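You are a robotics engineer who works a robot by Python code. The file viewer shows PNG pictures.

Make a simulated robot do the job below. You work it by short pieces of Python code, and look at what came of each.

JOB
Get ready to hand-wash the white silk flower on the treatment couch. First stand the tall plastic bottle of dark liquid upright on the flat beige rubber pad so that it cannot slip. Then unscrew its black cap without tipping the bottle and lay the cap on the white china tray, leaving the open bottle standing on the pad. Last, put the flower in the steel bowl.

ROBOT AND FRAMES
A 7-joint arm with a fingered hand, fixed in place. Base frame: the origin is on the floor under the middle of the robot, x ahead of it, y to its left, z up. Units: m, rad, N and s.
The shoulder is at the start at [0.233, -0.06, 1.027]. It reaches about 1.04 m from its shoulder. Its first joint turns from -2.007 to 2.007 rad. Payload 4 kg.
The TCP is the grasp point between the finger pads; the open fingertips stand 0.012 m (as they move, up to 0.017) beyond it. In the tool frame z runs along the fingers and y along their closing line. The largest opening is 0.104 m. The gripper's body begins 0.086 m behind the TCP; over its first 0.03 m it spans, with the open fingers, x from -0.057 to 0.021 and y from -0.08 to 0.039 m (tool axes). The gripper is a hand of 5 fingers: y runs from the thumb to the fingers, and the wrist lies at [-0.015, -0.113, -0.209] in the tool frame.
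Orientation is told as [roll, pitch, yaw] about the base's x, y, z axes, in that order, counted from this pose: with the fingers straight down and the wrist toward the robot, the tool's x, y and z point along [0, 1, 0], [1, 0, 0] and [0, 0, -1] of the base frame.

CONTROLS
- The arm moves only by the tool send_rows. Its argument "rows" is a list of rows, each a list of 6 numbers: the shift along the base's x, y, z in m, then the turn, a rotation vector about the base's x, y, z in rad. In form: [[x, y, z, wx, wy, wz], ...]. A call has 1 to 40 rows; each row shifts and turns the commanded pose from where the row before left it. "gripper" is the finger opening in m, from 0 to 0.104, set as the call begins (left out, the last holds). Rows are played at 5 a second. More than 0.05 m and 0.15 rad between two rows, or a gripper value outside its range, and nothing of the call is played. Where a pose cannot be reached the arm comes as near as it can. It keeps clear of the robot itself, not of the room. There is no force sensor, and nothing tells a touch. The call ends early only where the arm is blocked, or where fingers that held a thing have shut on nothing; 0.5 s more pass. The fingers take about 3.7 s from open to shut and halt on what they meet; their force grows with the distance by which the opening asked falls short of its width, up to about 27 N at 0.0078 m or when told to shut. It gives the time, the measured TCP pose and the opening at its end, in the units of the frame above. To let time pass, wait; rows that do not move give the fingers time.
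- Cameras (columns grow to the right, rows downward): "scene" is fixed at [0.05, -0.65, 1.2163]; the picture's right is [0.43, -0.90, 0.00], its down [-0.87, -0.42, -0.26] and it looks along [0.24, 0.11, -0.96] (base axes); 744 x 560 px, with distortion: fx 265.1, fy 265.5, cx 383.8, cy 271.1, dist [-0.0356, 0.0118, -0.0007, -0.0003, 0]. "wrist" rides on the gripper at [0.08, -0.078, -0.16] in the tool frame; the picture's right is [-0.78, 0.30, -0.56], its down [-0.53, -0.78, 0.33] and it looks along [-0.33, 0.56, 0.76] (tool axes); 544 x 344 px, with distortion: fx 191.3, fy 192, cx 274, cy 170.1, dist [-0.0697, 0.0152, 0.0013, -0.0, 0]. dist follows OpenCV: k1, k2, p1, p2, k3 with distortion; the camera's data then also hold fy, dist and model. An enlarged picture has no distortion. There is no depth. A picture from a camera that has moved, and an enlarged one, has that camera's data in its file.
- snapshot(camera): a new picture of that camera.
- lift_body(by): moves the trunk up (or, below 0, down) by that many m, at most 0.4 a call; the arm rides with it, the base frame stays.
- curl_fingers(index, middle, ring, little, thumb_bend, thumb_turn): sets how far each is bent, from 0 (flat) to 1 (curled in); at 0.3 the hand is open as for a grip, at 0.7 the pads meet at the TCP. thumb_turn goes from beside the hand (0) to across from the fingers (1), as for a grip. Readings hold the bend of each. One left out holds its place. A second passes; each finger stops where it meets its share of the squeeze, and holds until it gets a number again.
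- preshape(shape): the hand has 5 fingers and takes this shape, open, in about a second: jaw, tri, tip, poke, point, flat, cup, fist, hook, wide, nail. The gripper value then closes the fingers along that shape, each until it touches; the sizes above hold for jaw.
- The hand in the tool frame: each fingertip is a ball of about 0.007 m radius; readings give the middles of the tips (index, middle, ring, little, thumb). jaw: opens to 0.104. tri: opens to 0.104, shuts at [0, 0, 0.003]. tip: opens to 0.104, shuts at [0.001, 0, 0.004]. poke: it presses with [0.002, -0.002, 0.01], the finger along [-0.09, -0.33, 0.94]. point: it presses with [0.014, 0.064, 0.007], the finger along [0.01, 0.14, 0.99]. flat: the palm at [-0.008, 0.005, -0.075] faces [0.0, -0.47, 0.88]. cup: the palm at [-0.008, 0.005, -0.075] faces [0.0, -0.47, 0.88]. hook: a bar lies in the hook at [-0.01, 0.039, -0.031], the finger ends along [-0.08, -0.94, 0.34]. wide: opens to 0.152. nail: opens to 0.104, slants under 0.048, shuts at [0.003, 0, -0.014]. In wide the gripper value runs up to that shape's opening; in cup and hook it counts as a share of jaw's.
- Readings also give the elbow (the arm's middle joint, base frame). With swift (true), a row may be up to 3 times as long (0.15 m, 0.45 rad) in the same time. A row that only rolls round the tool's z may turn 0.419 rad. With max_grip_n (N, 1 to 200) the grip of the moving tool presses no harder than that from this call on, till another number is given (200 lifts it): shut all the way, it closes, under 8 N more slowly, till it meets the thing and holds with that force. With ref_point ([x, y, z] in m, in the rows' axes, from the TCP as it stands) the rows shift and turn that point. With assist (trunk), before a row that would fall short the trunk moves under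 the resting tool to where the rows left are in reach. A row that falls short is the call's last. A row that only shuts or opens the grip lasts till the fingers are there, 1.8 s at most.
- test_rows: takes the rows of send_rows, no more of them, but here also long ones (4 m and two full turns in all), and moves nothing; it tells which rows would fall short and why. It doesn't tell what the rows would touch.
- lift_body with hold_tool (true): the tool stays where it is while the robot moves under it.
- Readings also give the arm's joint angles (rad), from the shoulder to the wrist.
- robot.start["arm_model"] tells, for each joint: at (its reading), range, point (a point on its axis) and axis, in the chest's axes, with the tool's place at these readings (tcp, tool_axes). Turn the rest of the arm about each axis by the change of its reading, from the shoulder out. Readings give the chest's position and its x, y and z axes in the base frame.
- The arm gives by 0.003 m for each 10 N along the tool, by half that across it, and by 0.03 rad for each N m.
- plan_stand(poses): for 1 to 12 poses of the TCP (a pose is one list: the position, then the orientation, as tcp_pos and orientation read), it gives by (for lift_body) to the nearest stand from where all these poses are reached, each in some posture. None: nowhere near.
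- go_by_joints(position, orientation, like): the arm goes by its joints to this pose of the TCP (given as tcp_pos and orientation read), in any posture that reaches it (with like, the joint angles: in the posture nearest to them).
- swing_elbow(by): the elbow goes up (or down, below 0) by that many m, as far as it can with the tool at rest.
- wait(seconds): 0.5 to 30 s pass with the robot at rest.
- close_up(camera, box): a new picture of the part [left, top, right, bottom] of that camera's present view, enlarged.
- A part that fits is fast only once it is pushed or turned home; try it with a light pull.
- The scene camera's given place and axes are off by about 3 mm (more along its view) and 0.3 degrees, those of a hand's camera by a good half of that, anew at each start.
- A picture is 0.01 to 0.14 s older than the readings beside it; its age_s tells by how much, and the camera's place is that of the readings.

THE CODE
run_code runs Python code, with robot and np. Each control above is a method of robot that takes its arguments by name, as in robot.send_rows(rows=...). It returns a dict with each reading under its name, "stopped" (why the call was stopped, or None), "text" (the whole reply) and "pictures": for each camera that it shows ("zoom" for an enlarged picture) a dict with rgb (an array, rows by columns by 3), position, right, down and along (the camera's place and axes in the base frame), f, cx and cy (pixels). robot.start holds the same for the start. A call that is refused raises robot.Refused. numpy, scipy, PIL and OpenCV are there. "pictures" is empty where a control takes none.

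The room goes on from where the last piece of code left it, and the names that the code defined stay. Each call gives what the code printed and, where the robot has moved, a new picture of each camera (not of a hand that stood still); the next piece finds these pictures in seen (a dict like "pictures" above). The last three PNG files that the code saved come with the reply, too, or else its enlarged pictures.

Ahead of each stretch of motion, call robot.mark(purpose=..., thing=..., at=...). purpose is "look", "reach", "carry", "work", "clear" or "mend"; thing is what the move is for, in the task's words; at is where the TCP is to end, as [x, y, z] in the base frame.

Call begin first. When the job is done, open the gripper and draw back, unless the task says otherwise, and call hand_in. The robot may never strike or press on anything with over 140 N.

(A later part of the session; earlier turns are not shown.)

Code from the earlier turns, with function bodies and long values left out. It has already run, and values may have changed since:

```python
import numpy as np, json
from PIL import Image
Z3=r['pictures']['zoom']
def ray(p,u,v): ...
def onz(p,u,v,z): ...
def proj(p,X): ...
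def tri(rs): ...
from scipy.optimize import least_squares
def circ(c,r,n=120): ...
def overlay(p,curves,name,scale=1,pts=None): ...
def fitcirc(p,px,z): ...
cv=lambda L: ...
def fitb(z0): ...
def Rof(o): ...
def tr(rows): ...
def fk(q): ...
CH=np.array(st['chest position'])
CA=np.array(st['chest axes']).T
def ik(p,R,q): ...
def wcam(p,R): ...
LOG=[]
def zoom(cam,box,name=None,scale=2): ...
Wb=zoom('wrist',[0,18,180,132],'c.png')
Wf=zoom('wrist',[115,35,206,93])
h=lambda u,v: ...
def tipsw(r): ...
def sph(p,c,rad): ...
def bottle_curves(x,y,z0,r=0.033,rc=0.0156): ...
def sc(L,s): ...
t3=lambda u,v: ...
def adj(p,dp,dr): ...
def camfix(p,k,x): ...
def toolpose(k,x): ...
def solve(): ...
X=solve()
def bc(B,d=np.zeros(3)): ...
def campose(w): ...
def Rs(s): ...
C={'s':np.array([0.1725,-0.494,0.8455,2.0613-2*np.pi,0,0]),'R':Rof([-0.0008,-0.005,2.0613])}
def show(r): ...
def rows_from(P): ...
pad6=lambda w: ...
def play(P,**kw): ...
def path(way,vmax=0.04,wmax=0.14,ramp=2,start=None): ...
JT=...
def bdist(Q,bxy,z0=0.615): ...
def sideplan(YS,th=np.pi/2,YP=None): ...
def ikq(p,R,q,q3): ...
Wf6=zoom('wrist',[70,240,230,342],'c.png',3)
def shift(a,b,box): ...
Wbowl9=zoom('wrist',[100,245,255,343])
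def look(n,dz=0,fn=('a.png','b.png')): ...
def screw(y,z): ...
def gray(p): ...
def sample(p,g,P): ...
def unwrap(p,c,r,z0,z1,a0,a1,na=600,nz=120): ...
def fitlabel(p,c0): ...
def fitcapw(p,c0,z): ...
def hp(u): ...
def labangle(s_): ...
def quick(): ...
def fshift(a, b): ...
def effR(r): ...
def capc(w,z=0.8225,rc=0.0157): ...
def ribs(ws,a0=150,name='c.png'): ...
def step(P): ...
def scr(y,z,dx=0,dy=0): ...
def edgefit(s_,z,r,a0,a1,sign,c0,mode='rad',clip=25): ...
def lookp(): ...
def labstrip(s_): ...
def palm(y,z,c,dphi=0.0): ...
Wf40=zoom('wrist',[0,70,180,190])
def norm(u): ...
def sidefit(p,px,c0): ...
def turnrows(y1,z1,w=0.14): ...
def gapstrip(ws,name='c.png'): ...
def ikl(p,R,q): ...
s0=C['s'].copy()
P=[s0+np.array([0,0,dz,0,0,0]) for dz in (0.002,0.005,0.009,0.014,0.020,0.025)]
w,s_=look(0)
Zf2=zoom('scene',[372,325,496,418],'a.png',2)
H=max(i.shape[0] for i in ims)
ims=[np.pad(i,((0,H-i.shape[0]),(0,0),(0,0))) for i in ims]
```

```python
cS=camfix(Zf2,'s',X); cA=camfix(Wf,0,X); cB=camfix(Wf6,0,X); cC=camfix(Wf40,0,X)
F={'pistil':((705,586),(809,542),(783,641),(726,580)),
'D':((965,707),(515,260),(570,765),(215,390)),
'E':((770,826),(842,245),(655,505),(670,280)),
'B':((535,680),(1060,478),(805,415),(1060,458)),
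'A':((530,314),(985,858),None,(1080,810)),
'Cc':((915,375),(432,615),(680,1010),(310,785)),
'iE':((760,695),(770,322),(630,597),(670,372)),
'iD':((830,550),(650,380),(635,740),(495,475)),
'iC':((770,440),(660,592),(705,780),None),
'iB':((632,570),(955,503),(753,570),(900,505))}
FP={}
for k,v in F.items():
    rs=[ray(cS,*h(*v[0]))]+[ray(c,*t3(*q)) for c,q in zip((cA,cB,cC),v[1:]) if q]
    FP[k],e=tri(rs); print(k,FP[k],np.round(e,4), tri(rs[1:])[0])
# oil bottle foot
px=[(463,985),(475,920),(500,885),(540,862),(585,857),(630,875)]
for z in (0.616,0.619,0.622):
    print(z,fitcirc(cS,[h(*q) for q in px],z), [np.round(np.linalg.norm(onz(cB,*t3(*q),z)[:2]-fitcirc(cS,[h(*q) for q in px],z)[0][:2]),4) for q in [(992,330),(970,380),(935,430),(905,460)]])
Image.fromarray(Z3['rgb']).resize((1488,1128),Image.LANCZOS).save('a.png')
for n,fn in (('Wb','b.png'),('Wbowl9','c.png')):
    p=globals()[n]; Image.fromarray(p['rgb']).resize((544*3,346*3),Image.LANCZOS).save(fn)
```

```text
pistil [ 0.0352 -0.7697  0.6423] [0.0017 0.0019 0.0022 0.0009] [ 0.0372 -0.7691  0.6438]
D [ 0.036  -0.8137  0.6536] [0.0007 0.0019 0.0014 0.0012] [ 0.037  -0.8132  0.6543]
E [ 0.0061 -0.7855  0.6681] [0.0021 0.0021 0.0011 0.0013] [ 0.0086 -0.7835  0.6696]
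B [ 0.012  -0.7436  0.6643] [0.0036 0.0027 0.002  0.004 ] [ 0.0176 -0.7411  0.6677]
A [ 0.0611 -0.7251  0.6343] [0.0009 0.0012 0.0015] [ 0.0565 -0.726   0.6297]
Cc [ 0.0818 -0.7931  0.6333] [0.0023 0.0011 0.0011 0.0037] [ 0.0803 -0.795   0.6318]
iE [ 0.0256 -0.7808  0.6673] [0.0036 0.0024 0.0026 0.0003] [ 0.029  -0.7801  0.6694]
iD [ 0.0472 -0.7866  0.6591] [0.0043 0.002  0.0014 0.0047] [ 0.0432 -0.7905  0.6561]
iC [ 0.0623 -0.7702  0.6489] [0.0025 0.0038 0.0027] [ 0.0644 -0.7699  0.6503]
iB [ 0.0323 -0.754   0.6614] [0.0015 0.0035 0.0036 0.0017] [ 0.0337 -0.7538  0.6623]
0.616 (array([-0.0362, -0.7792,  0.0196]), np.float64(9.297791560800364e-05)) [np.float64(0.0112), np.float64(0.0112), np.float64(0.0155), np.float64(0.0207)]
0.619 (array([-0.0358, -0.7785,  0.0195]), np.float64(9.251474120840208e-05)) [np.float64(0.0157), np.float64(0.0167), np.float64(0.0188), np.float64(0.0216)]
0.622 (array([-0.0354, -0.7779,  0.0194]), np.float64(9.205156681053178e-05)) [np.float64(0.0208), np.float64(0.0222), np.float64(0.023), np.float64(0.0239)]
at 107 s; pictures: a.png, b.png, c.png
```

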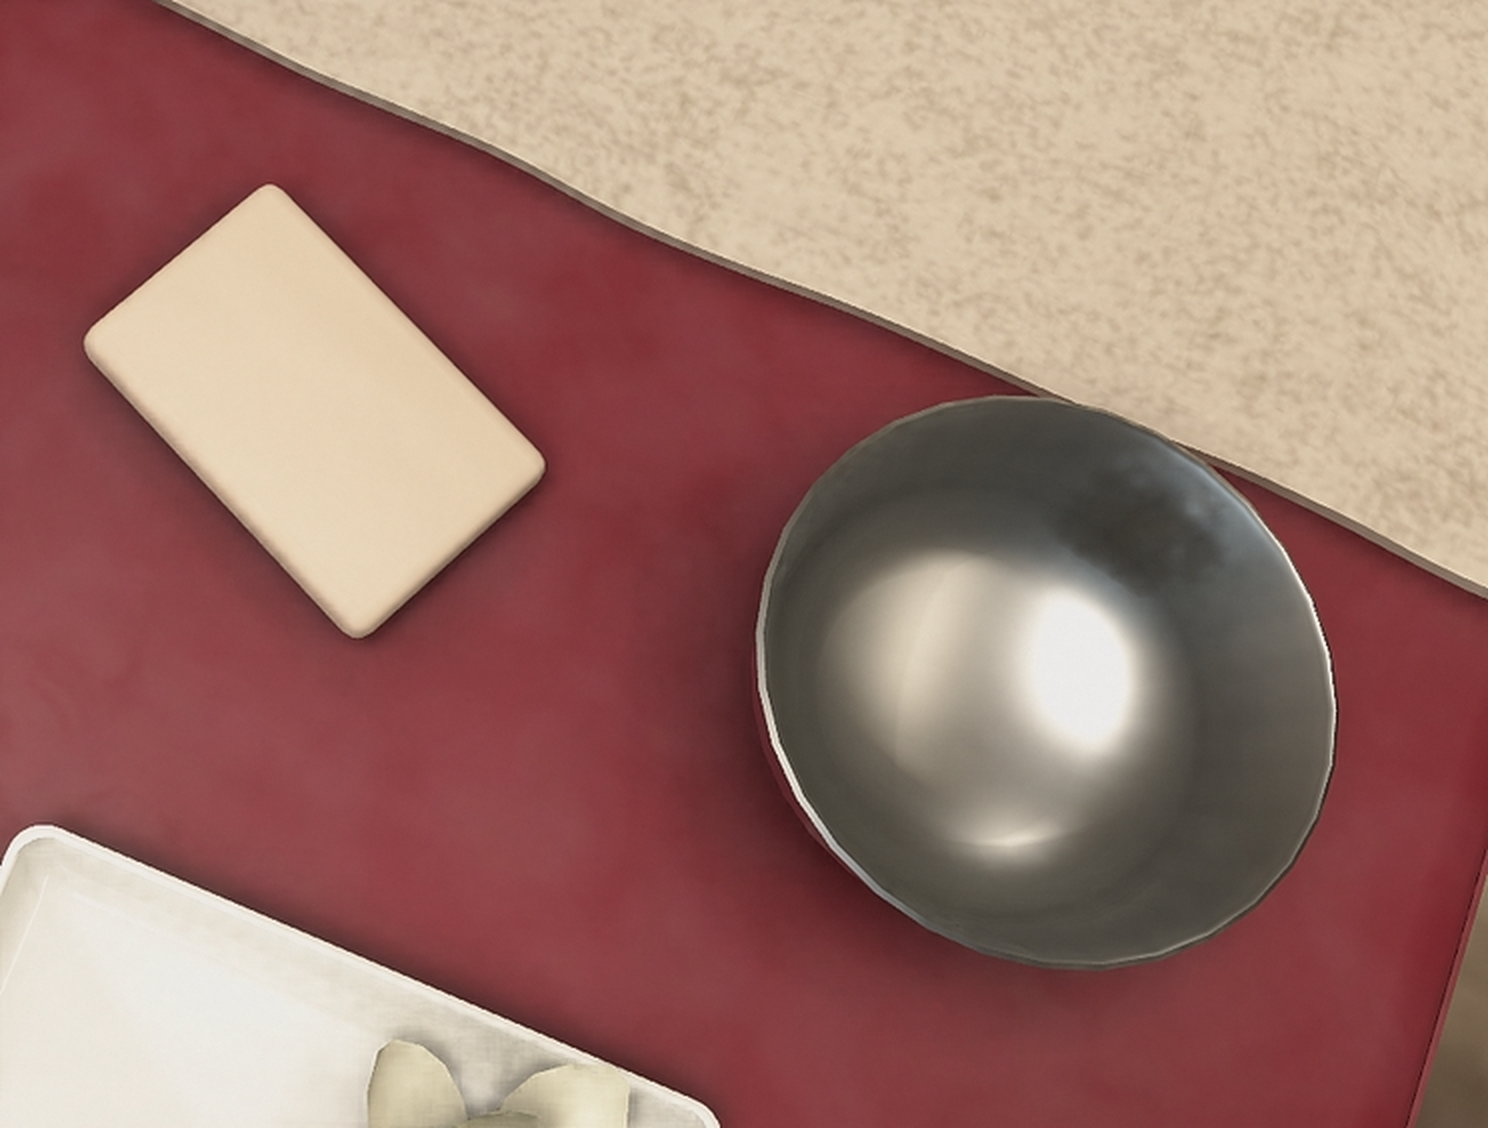

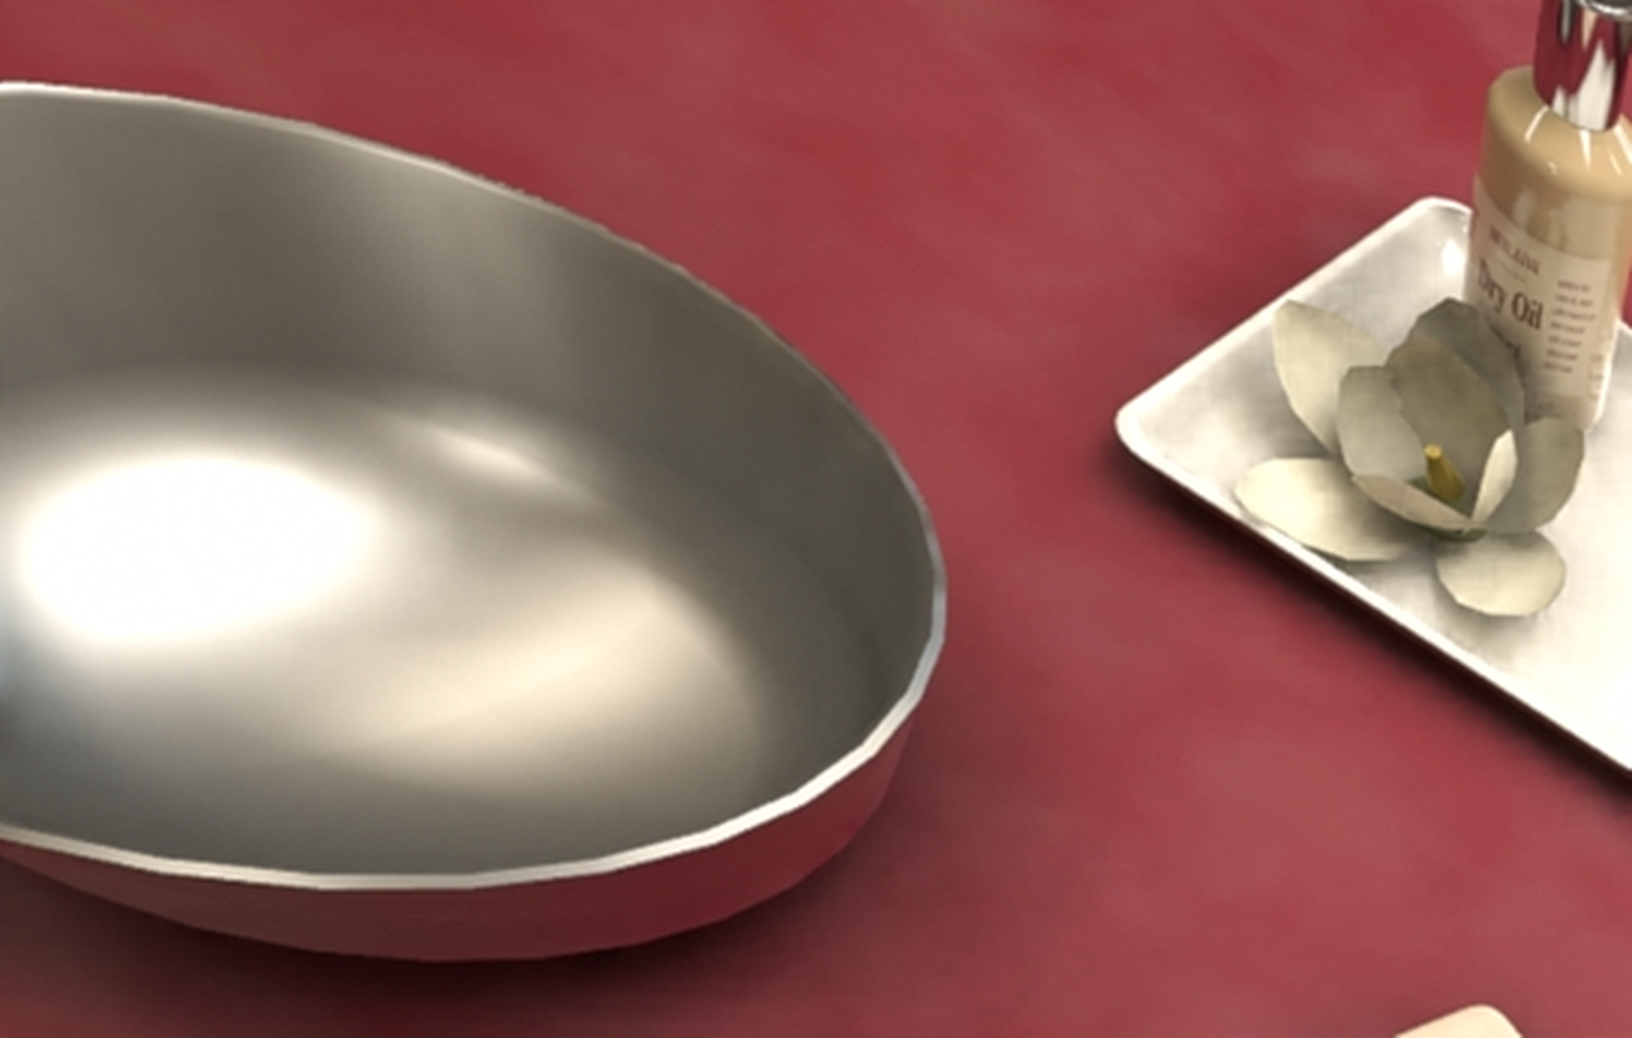

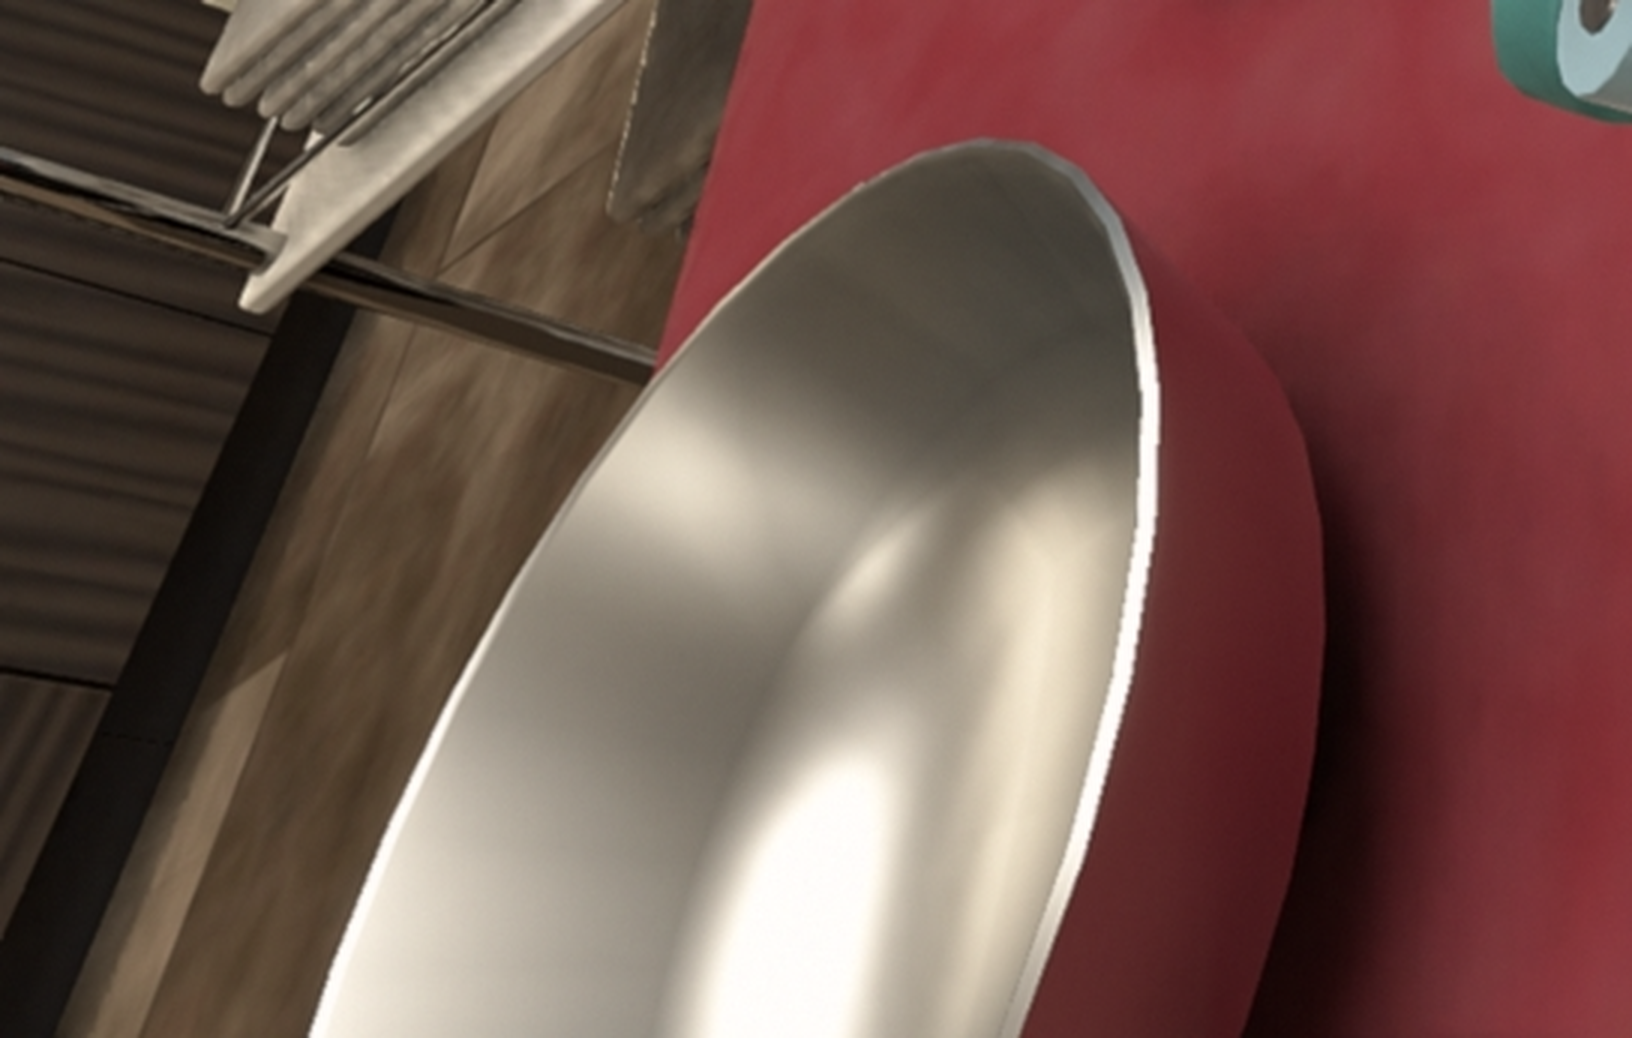

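```python
V=[(camfix(Z3,'s',X),[h(*q) for q in [(758,670),(775,545),(880,430),(1020,396),(1180,448),(1300,585),(1336,710),(1290,865),(1180,950),(1096,969),(930,930),(800,800)]]),
(camfix(Wb,0,X),[t3(*q) for q in [(20,82),(300,120),(620,235),(860,410),(946,590),(870,760),(600,870),(330,889),(20,840)]]),
(camfix(Wbowl9,0,X),[t3(*q) for q in [(312,1025),(460,680),(720,300),(985,138),(1120,220),(1160,420),(1130,690),(1030,1010)]])]
def res(a): return np.concatenate([[np.linalg.norm(onz(c,u,v,a[2])[:2]-a[:2])-a[3] for u,v in px] for c,px in V])
s=least_squares(res,[0.24,-0.86,0.68,0.09]); BW=s.x; print(BW,np.round(s.fun,4))
OIL=np.array([-0.036,-0.779])
way=[[0.19,-0.621,0.856,0.52],[0.11,-0.628,0.83,-0.15],[0.035,-0.645,0.755,-0.8],[0.002,-0.654,0.68,-1.08],[0.0,-0.655,0.645,-1.1]]
P=path(way,vmax=0.035,wmax=0.13); print(len(P)); print(tr(rows_from(P)))
q=np.array(LOG[-1]['joint angles']); cam=np.array([0.05,-0.65,1.2163])
def segd(p,a,b):
    t=np.clip((p-a)@(b-a)/((b-a)@(b-a)),0,1); return np.linalg.norm(a+t*(b-a)-p)
print(JT)
for s in P:
    q2,e=ikl(s[:3],Rs(s),q); pts=CH+fk(q2)[2]@CA.T
    print(s[:4],q2,round(abs(q2-q).max(),2),round(e,4),'cam',round(min(segd(cam,pts[i],pts[i+1]) for i in (2,3,4,5)),3)); q=q2
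```

```text
[ 0.2393 -0.8472  0.6836  0.0843] [ 0.0001  0.0003 -0.0008 -0.0008 -0.0012 -0.0017  0.      0.0004  0.0007  0.0012  0.0014  0.0004 -0.0017 -0.0016 -0.0017 -0.0008  0.0004  0.0018
  0.0015  0.002   0.0012  0.0019  0.0013  0.0009 -0.0009 -0.0013 -0.0013 -0.0008 -0.0007]
18
every row is in reach
fingertips at the last pose, as now bent (base frame): [[0.014, -0.667, 0.641], [-0.002, -0.674, 0.64], [-0.026, -0.662, 0.709], [-0.037, -0.667, 0.714], [-0.012, -0.636, 0.641]]
[[ 0.006  0.059  0.003]
 [-0.011  0.059  0.004]
 [-0.028  0.06   0.   ]
 [-0.043  0.057 -0.019]
 [ 0.    -0.06   0.002]
 [ 0.    -0.06  -0.025]
 [ 0.    -0.04  -0.06 ]
 [-0.05   0.05  -0.04 ]
 [ 0.01   0.055 -0.03 ]
 [-0.008  0.005 -0.075]]
[ 0.2244 -0.62    0.8532  0.7498] [ 1.522   0.8627 -0.2802  1.4406 -2.5675 -1.4649  0.3837] 0.02 0.0 cam 0.154
[ 0.2087 -0.6204  0.8551  0.6493] [ 1.55    0.8541 -0.2945  1.4566 -2.5259 -1.4496  0.4206] 0.04 0.0 cam 0.138
[ 0.1905 -0.621   0.856   0.5237] [ 1.5822  0.8454 -0.3115  1.4772 -2.4728 -1.4258  0.467 ] 0.05 0.0 cam 0.121
[ 0.1741 -0.6218  0.8548  0.3982] [ 1.611   0.8392 -0.3271  1.4994 -2.4178 -1.3959  0.5132] 0.05 0.0 cam 0.111
[ 0.1587 -0.6228  0.8513  0.2726] [ 1.6374  0.8359 -0.3412  1.5231 -2.3609 -1.3602  0.5576] 0.06 0.0 cam 0.108
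[ 0.1441 -0.6241  0.8462  0.147 ] [ 1.6617  0.8349 -0.3539  1.5477 -2.3024 -1.3197  0.5998] 0.06 0.0 cam 0.109
[ 0.1297 -0.6256  0.8398  0.0215] [ 1.6845  0.8358 -0.3652  1.5728 -2.242  -1.2757  0.6397] 0.06 0.0 cam 0.115
[ 0.1153 -0.6273  0.8327 -0.1041] [ 1.706   0.8381 -0.3752  1.5974 -2.1802 -1.2293  0.6776] 0.06 0.0 cam 0.123
[ 0.1007 -0.6294  0.8248 -0.2297] [ 1.7267  0.8426 -0.3836  1.6204 -2.1165 -1.1812  0.7135] 0.06 0.0 cam 0.132
[ 0.0862 -0.6322  0.8142 -0.3552] [ 1.7466  0.8527 -0.3891  1.6407 -2.0486 -1.1292  0.7457] 0.07 0.0 cam 0.141
[ 0.0718 -0.6355  0.8009 -0.4808] [ 1.766   0.8683 -0.391   1.6583 -1.9757 -1.0737  0.7734] 0.07 0.0 cam 0.151
[ 0.0574 -0.6392  0.7849 -0.6064] [ 1.7853  0.8894 -0.3891  1.6726 -1.897  -1.0152  0.7959] 0.08 0.0 cam 0.159
[ 0.0429 -0.643   0.7663 -0.732 ] [ 1.8049  0.9163 -0.3829  1.6832 -1.8116 -0.9545  0.8119] 0.09 0.0 cam 0.167
[ 0.0282 -0.6467  0.7445 -0.8575] [ 1.8255  0.95   -0.3721  1.6886 -1.7177 -0.8922  0.82  ] 0.09 0.0 cam 0.173
[ 0.0134 -0.6506  0.7173 -0.9825] [ 1.848   0.9959 -0.3552  1.6849 -1.6117 -0.8287  0.8161] 0.11 0.0 cam 0.178
[ 0.0027 -0.6537  0.6854 -1.0732] [ 1.8686  1.0534 -0.3341  1.6678 -1.5136 -0.7796  0.7921] 0.1 0.0 cam 0.187
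[ 0.0004 -0.6548  0.6585 -1.0964] [ 1.8806  1.1051 -0.3179  1.6444 -1.4614 -0.7624  0.7578] 0.05 0.0 cam 0.196
[-0.    -0.655  0.645 -1.1  ] [ 1.8858  1.1318 -0.3108  1.6305 -1.4409 -0.7579  0.7397] 0.03 0.0 cam 0.201
at 107 s; pictures: scene, wrist
```

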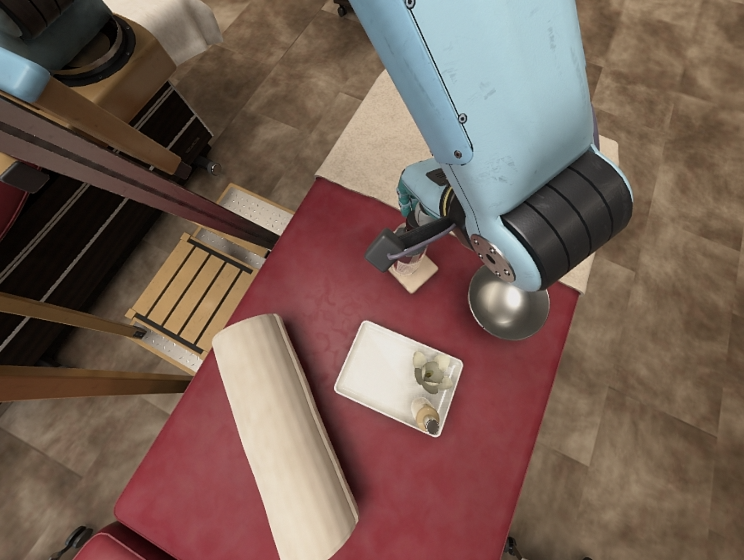

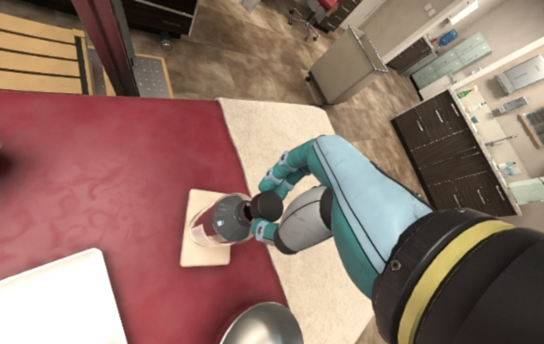

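```python
BX=np.array([0.231,-0.6197])
print(Rs(np.array([0,0,0,-1.571,0.3,0])), Rs(np.array([0,0,0,-1.571,0,0.2])))
HB=np.array([[x,y,z] for x in (-0.058,-0.02,0.024) for y,z in ((0.04,-0.086),(0.0,-0.075),(-0.04,-0.095),(-0.08,-0.116),(0.06,-0.05),(0.04,-0.12))]+JT.tolist())
CAMB=np.array([[0.08,-0.078,-0.16]])+np.array([[0.33,-0.56,-0.76]])*0.012
def odist(Q):
    zz=np.linspace(0.62,0.749,44); rr=np.interp(zz,[0.62,0.70,0.713,0.749],[0.02,0.02,0.012,0.012])
    rad=np.linalg.norm(Q[:,:2]-OIL,axis=1)
    return np.min(np.hypot(np.maximum(rad[:,None]-rr,0),Q[:,2:3]-zz),axis=1)
def audit(P,q=None,every=1):
    q=np.array(LOG[-1]['joint angles']) if q is None else q
    for i,s in enumerate(P):
        s=pad6(s); q2,e=ikl(s[:3],Rs(s),q); pts=CH+fk(q2)[2]@CA.T
        arm=np.concatenate([np.linspace(pts[k],pts[k+1],12) for k in (3,4,5)])
        H=s[:3]+HB@Rs(s).T; K=s[:3]+CAMB@Rs(s).T
        if i%every==0 or i==len(P)-1:
            print(np.round(s,3),np.round(q2,2),'dq %.2f e %.4f | scam %.3f arm-bottle %.3f hand-bottle %.3f cam-bottle %.3f hand-oil %.3f'%(abs(q2-q).max(),e,np.linalg.norm(arm-cam,axis=1).min()-0.06,bdist(arm,BX,0.633).min()-0.06,bdist(H,BX,0.633).min(),bdist(K,BX,0.633).min()-0.025,odist(H).min()))
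        q=q2
    return q
way=[[0.20,-0.60,0.856,0.40],[0.125,-0.592,0.835,-0.35],[0.042,-0.626,0.76,-1.0],[0.003,-0.653,0.685,-1.31],[0.0,-0.655,0.645,-1.33]]
P1=path(way,vmax=0.035,wmax=0.135); print(len(P1)); q=audit(P1)
```

```text
[[ 0.9553 -0.0002  0.2955]
 [-0.0002 -1.     -0.0001]
 [ 0.2955  0.     -0.9553]] [[ 1.     -0.0002  0.    ]
 [-0.0002 -0.9801  0.1987]
 [ 0.     -0.1987 -0.9801]]
19
[ 0.228 -0.616  0.853  0.747  0.     0.   ] [ 1.52  0.85 -0.28  1.46 -2.56 -1.45  0.39] dq 0.03 e 0.0000 | scam 0.097 arm-bottle 0.133 hand-bottle 0.051 cam-bottle 0.201 hand-oil 0.261
[ 0.22  -0.61   0.855  0.64   0.     0.   ] [ 1.53  0.83 -0.29  1.51 -2.52 -1.42  0.42] dq 0.05 e 0.0000 | scam 0.086 arm-bottle 0.135 hand-bottle 0.049 cam-bottle 0.208 hand-oil 0.257
[ 0.209 -0.603  0.856  0.507  0.     0.   ] [ 1.55  0.8  -0.31  1.57 -2.46 -1.37  0.47] dq 0.06 e 0.0000 | scam 0.075 arm-bottle 0.139 hand-bottle 0.045 cam-bottle 0.215 hand-oil 0.253
[ 0.198 -0.6    0.856  0.374  0.     0.   ] [ 1.57  0.78 -0.32  1.62 -2.4  -1.33  0.51] dq 0.06 e 0.0000 | scam 0.068 arm-bottle 0.144 hand-bottle 0.039 cam-bottle 0.223 hand-oil 0.249
[ 0.185 -0.597  0.855  0.24   0.     0.   ] [ 1.6   0.77 -0.34  1.66 -2.33 -1.29  0.56] dq 0.06 e 0.0000 | scam 0.065 arm-bottle 0.149 hand-bottle 0.032 cam-bottle 0.229 hand-oil 0.245
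[ 0.173 -0.595  0.852  0.107  0.     0.   ] [ 1.62  0.75 -0.35  1.7  -2.27 -1.24  0.6 ] dq 0.06 e 0.0000 | scam 0.068 arm-bottle 0.155 hand-bottle 0.026 cam-bottle 0.234 hand-oil 0.242
[ 0.16  -0.594  0.848 -0.026  0.     0.   ] [ 1.64  0.74 -0.37  1.74 -2.2  -1.19  0.63] dq 0.07 e 0.0000 | scam 0.074 arm-bottle 0.160 hand-bottle 0.022 cam-bottle 0.237 hand-oil 0.239
[ 0.146 -0.593  0.843 -0.159  0.     0.   ] [ 1.66  0.74 -0.38  1.78 -2.14 -1.14  0.66] dq 0.07 e 0.0000 | scam 0.083 arm-bottle 0.166 hand-bottle 0.022 cam-bottle 0.239 hand-oil 0.238
[ 0.131 -0.592  0.838 -0.293  0.     0.   ] [ 1.68  0.73 -0.39  1.81 -2.07 -1.09  0.69] dq 0.07 e 0.0000 | scam 0.093 arm-bottle 0.172 hand-bottle 0.031 cam-bottle 0.239 hand-oil 0.236
[ 0.116 -0.593  0.831 -0.426  0.     0.   ] [ 1.7   0.73 -0.4   1.84 -1.99 -1.04  0.72] dq 0.07 e 0.0000 | scam 0.104 arm-bottle 0.178 hand-bottle 0.044 cam-bottle 0.238 hand-oil 0.233
[ 0.1   -0.597  0.82  -0.559  0.     0.   ] [ 1.72  0.75 -0.4   1.86 -1.91 -0.99  0.74] dq 0.08 e 0.0000 | scam 0.112 arm-bottle 0.182 hand-bottle 0.061 cam-bottle 0.231 hand-oil 0.207
[ 0.082 -0.605  0.805 -0.693  0.     0.   ] [ 1.74  0.78 -0.4   1.86 -1.82 -0.94  0.76] dq 0.09 e 0.0000 | scam 0.119 arm-bottle 0.184 hand-bottle 0.074 cam-bottle 0.220 hand-oil 0.176
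[ 0.065 -0.614  0.787 -0.826  0.     0.   ] [ 1.76  0.81 -0.4   1.85 -1.72 -0.89  0.78] dq 0.10 e 0.0000 | scam 0.123 arm-bottle 0.185 hand-bottle 0.094 cam-bottle 0.207 hand-oil 0.143
[ 0.047 -0.623  0.767 -0.959  0.     0.   ] [ 1.78  0.85 -0.39  1.84 -1.62 -0.83  0.8 ] dq 0.10 e 0.0000 | scam 0.125 arm-bottle 0.186 hand-bottle 0.111 cam-bottle 0.191 hand-oil 0.111
[ 0.03  -0.633  0.744 -1.092  0.     0.   ] [ 1.8   0.9  -0.38  1.82 -1.51 -0.77  0.81] dq 0.11 e 0.0000 | scam 0.126 arm-bottle 0.186 hand-bottle 0.130 cam-bottle 0.174 hand-oil 0.080
[ 0.014 -0.645  0.718 -1.223  0.     0.   ] [ 1.81  0.96 -0.36  1.79 -1.39 -0.72  0.82] dq 0.12 e 0.0000 | scam 0.124 arm-bottle 0.185 hand-bottle 0.155 cam-bottle 0.157 hand-oil 0.052
[ 0.003 -0.653  0.686 -1.309  0.     0.   ] [ 1.83  1.03 -0.35  1.75 -1.28 -0.68  0.8 ] dq 0.11 e 0.0000 | scam 0.127 arm-bottle 0.179 hand-bottle 0.172 cam-bottle 0.145 hand-oil 0.041
[ 0.    -0.655  0.659 -1.327  0.     0.   ] [ 1.83  1.08 -0.34  1.72 -1.22 -0.68  0.76] dq 0.06 e 0.0000 | scam 0.135 arm-bottle 0.174 hand-bottle 0.176 cam-bottle 0.134 hand-oil 0.034
[-0.    -0.655  0.645 -1.33   0.     0.   ] [ 1.84  1.11 -0.33  1.71 -1.2  -0.68  0.74] dq 0.03 e 0.0000 | scam 0.139 arm-bottle 0.172 hand-bottle 0.176 cam-bottle 0.130 hand-oil 0.032
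at 107 s; pictures: none, as the robot has not moved
```

```python
way=[[0.20,-0.60,0.857,0.40],[0.125,-0.592,0.838,-0.35],[0.045,-0.624,0.76,-1.0],[0.008,-0.648,0.685,-1.31],[0.005,-0.65,0.641,-1.33]]
P1=path(way,vmax=0.033,wmax=0.13,ramp=3); t=tr(rows_from(P1)); print(t)
assert t.startswith('every')
robot.mark(purpose='carry',thing='black cap',at=[0.005,-0.65,0.633])
r=play(P1)
Wc49=zoom('wrist',[185,160,325,249],'b.png'); S49=zoom('scene',[325,300,469,408],'a.png')
```

```text
every row is in reach
fingertips at the last pose, as now bent (base frame): [[0.016, -0.665, 0.637], [-0.001, -0.669, 0.636], [-0.022, -0.651, 0.705], [-0.034, -0.653, 0.71], [-0.003, -0.629, 0.637]]
{'stopped': None, 't': 112.1, 'tcp_pos': [0.0024, -0.6505, 0.6402], 'orientation': [0.001, 0.0, -1.331], 'finger_gap': 0.0231, 'bend': [0.62, 0.62, 1.0, 1.0, 0.6, 1.0], 'joint angles': [1.703, 1.168, -0.517, 1.73, -1.127, -0.824, 0.796], 'elbow': [0.1581, -0.4576, 1.1589], 'chest position': [0.2325, -0.0011, 1.025]}
tips [[0.0084, 0.0182, 0.0043], [-0.0091, 0.0171, 0.0046], [-0.0254, -0.0046, -0.0652], [-0.0368, -0.0051, -0.0707], [-0.0001, -0.0222, 0.0035]]
cmd [ 0.005 -0.65   0.641 -1.33   0.     0.   ] err [-0.0026 -0.0005 -0.0008] [ 0.0002 -0.001  -0.001 ]
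at 112 s; pictures: scene, wrist, b.png, a.png
```

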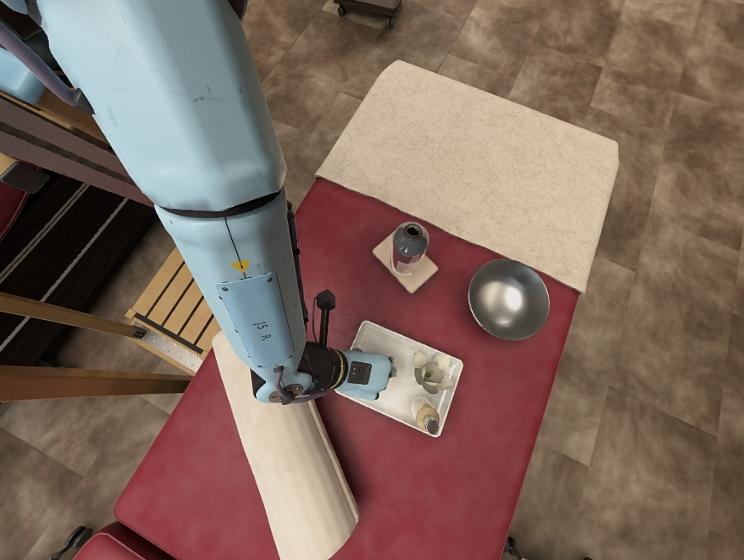

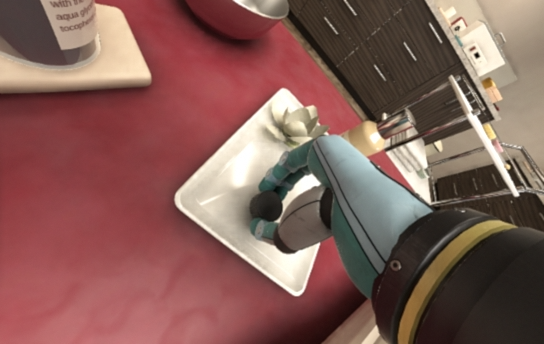

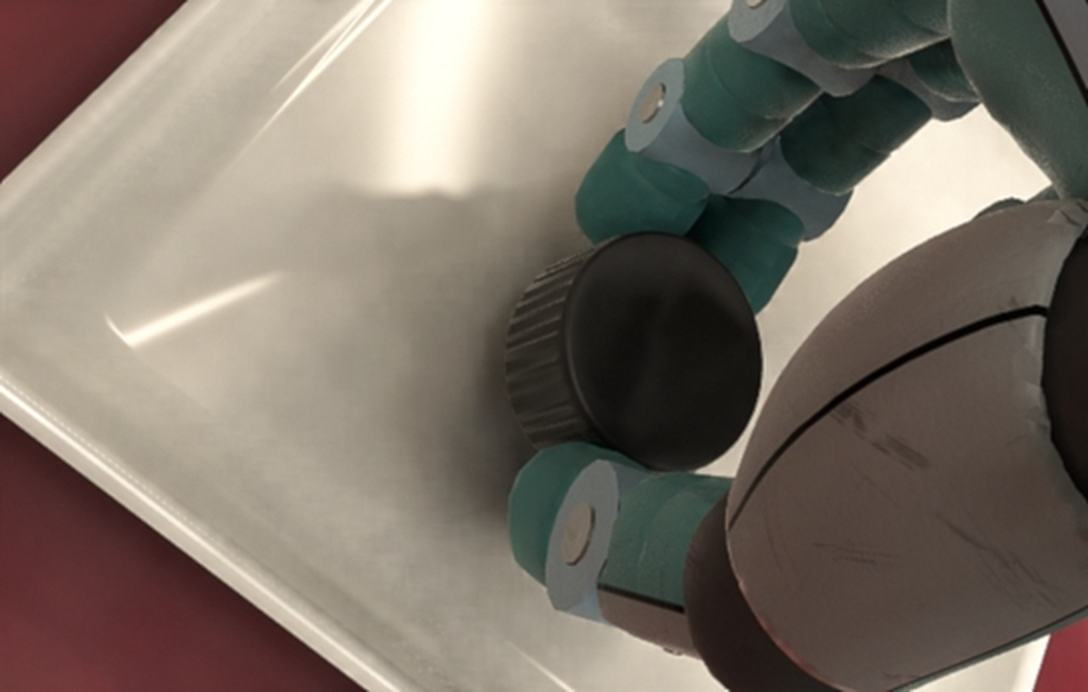

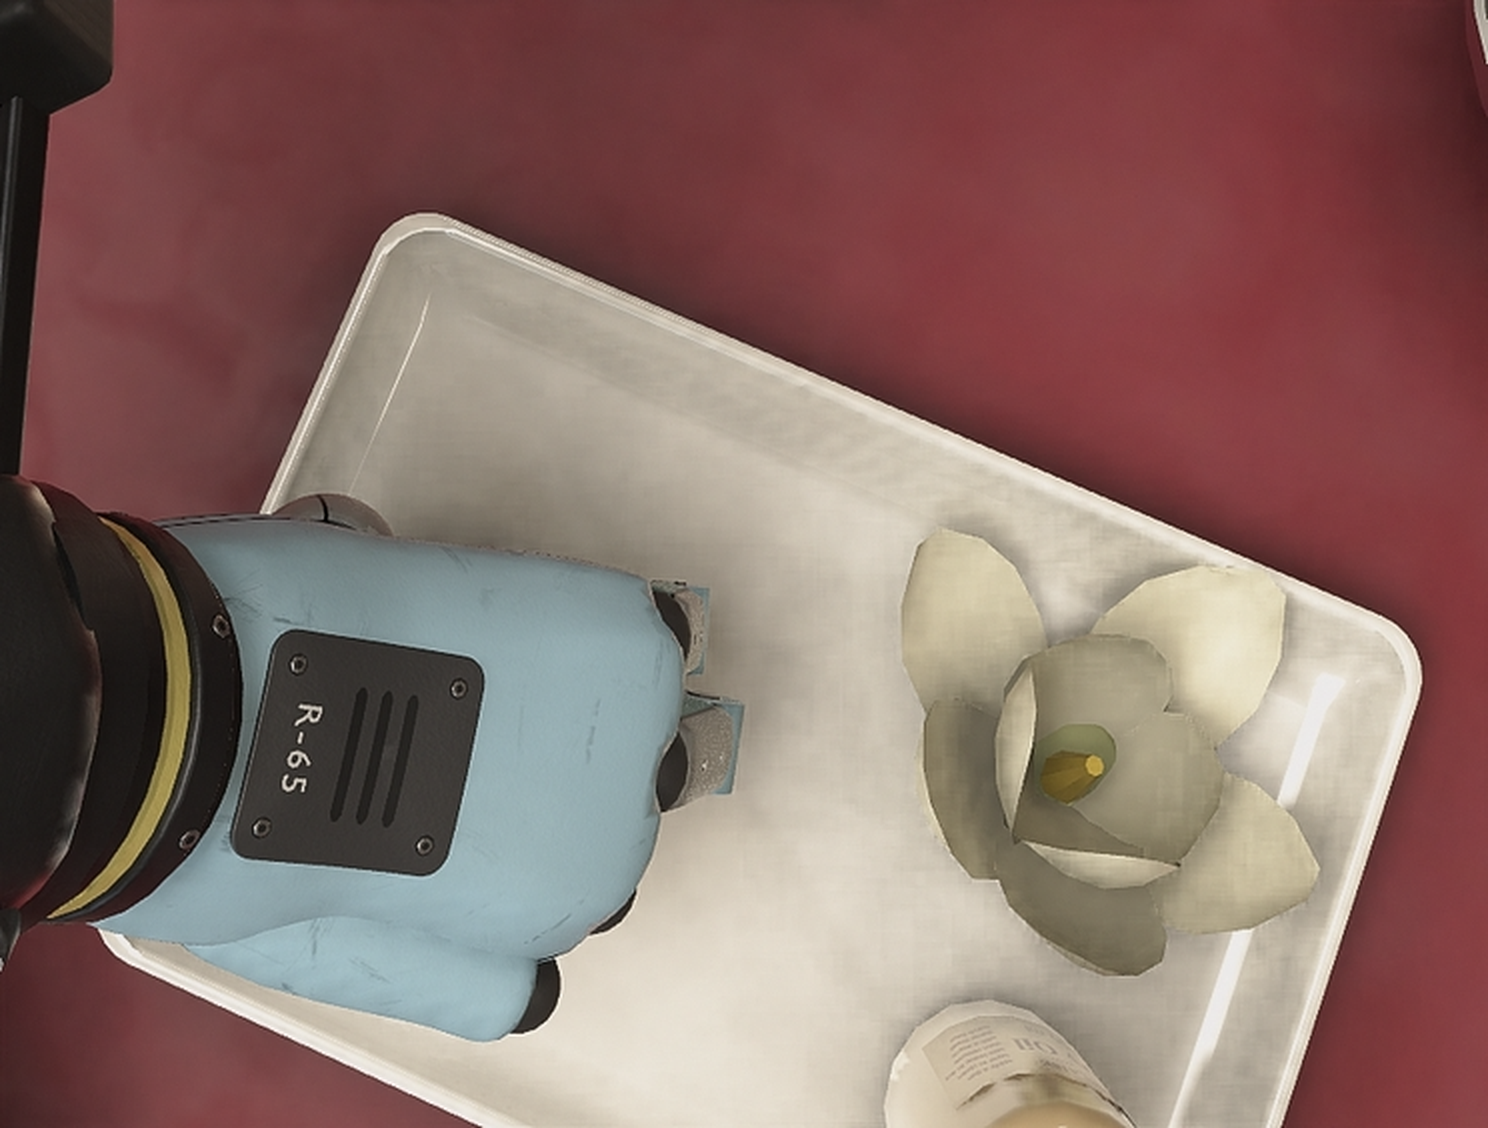

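```python
Wf49=zoom('wrist',[250,92,341,150],'c.png',3)
s0=C['s'].copy()
r=play([s0+np.array([0,0,-dz,0,0,0]) for dz in (0.003,0.006,0.008,0.0095)])
Wc50=zoom('wrist',[185,160,325,249],'b.png'); print(campose(Wc49),campose(Wc50))
```

```text
{'stopped': None, 't': 113.1, 'tcp_pos': [0.003, -0.6506, 0.6322], 'orientation': [0.001, 0.0, -1.331], 'finger_gap': 0.0231, 'bend': [0.62, 0.62, 1.0, 1.0, 0.6, 1.0], 'joint angles': [1.707, 1.187, -0.511, 1.717, -1.114, -0.824, 0.787], 'elbow': [0.1558, -0.4588, 1.1541], 'chest position': [0.2325, -0.0011, 1.025]}
tips [[0.0084, 0.0182, 0.0043], [-0.0091, 0.0171, 0.0046], [-0.0254, -0.0046, -0.0652], [-0.0368, -0.0051, -0.0707], [-0.0001, -0.0222, 0.0035]]
cmd [ 0.005  -0.65    0.6315 -1.33    0.      0.    ] err [-0.002  -0.0006  0.0007] [ 0.0002 -0.001  -0.001 ]
(array([ 0.0019, -0.6481,  0.6417]), array([ 0.0002,  0.0014, -1.3319])) (array([ 0.0016, -0.649 ,  0.6315]), array([-0.0006, -0.0002, -1.3324]))
at 113 s; pictures: scene, wrist, c.png, b.png
```

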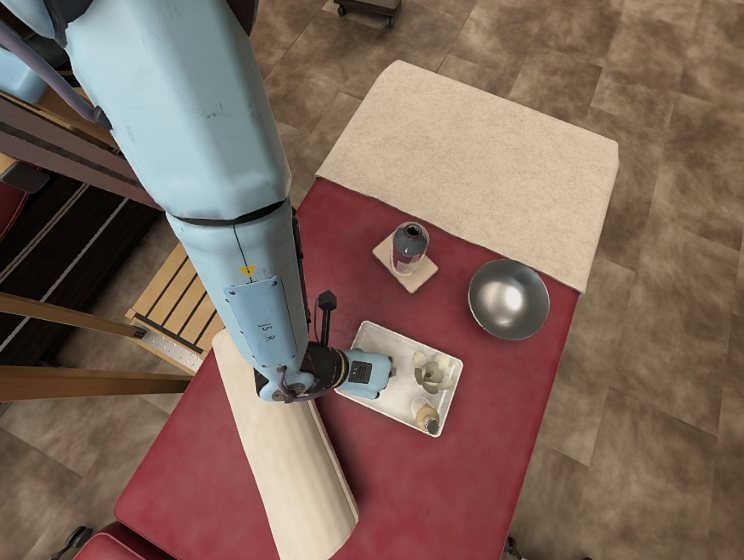

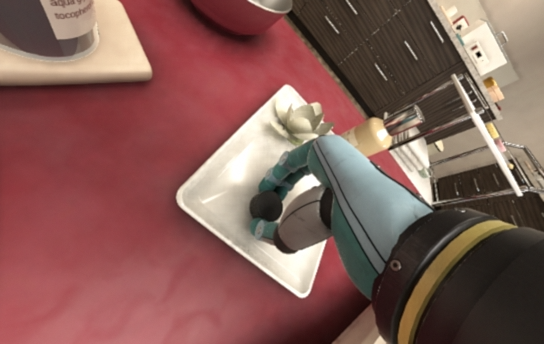

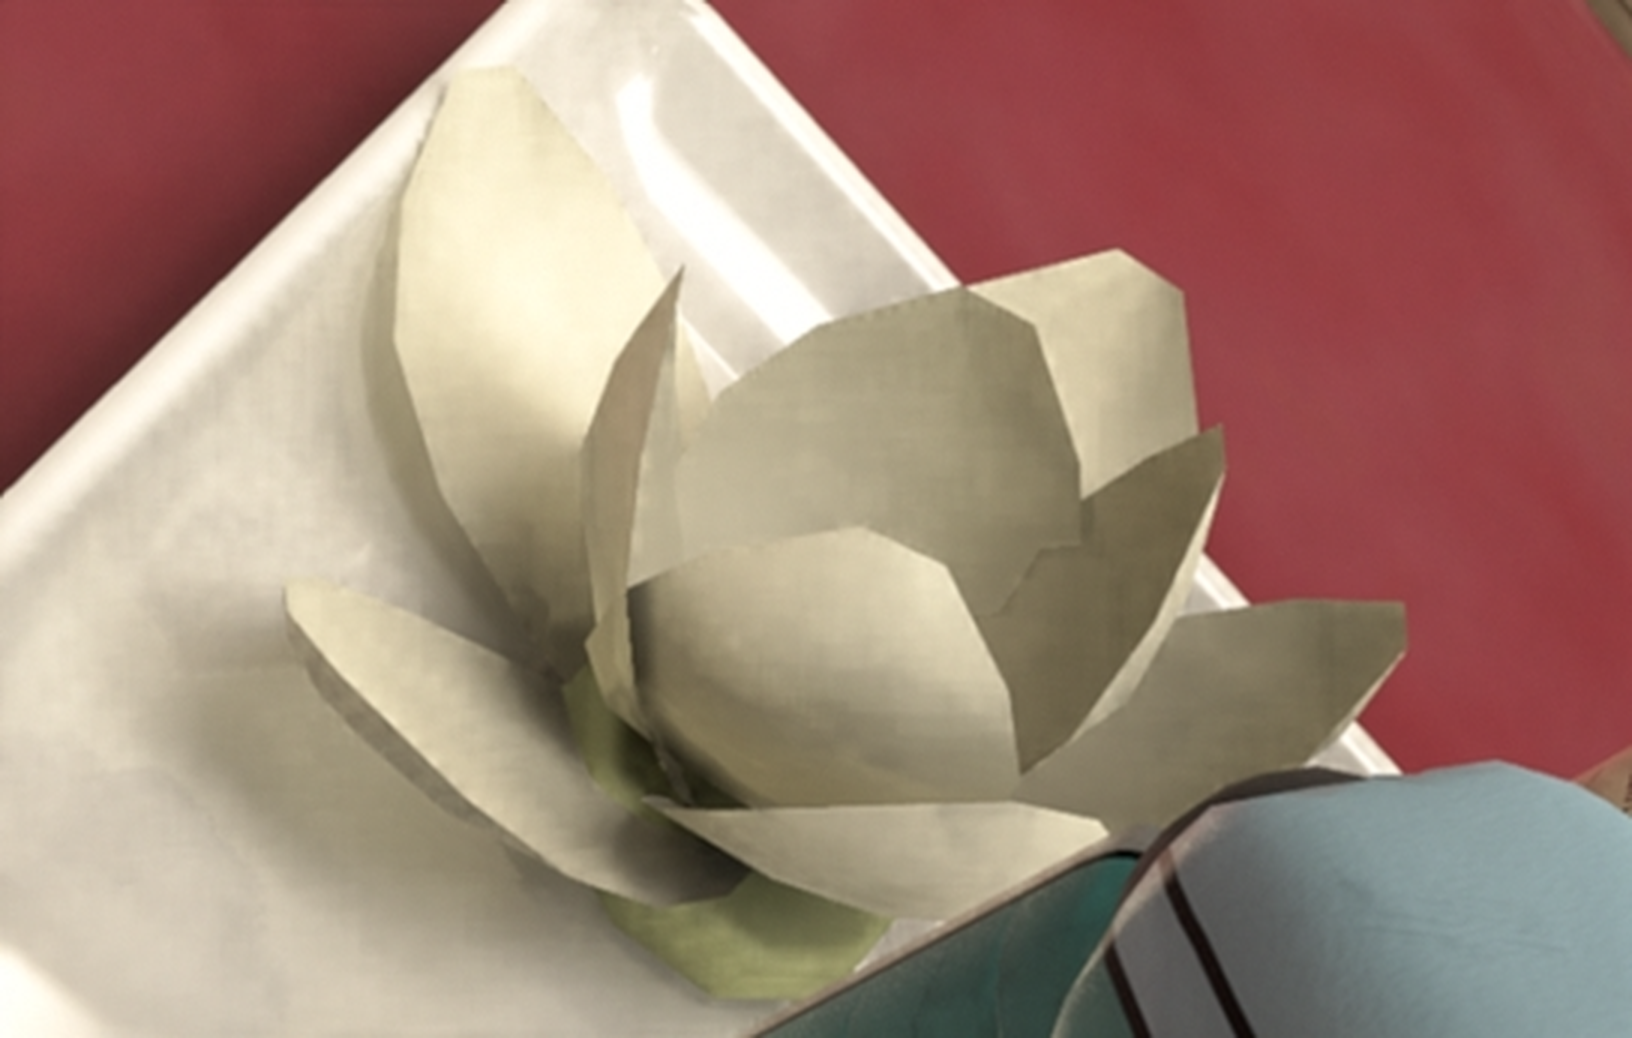

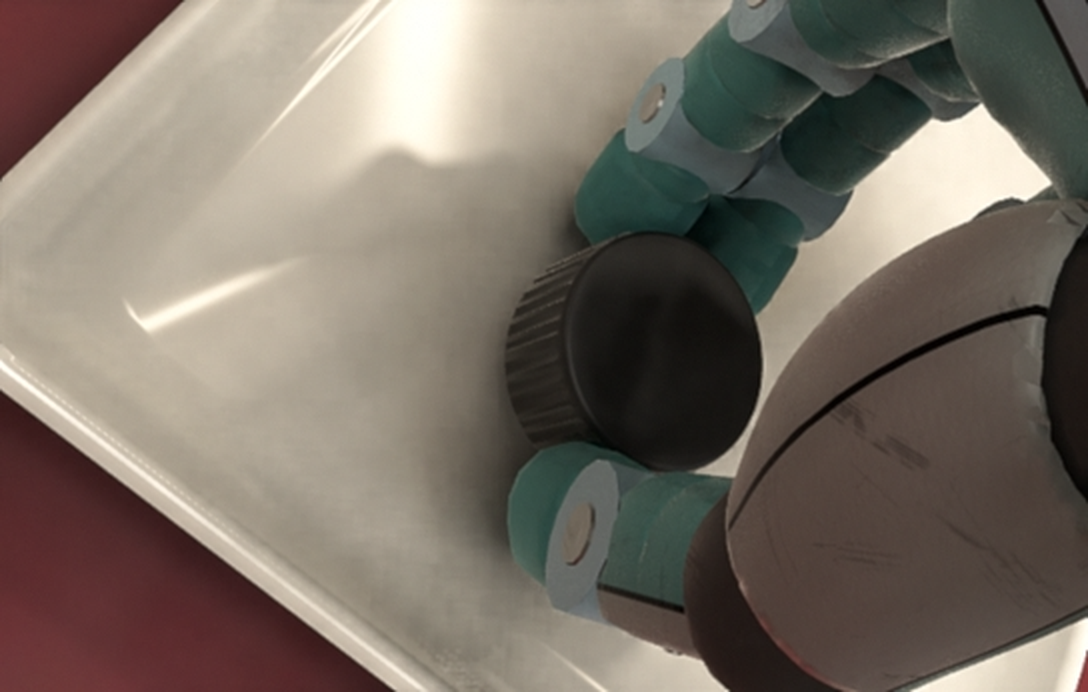

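```python
print('cap',shift(Wc49,Wc50,(250,115,385,238)),'thumb',shift(Wc49,Wc50,(255,222,330,310)),'index',shift(Wc49,Wc50,(290,25,360,120)),'thenar',shift(Wc49,Wc50,(370,140,530,260)))
Wt50=zoom('wrist',[165,75,345,305],'b.png',3); print(Wt50['rgb'].shape)
Wo50=zoom('wrist',[320,95,430,165],'c.png',3)
```

```text
cap (0.0, 0.0, 0.9856519103050232) thumb (0.0, 0.0, 0.9637023210525513) index (0.0, 0.0, 0.9947199821472168) thenar (0.0, 0.0, 0.9897648692131042)
(346, 544, 3)
at 113 s; pictures: b.png, c.png
```

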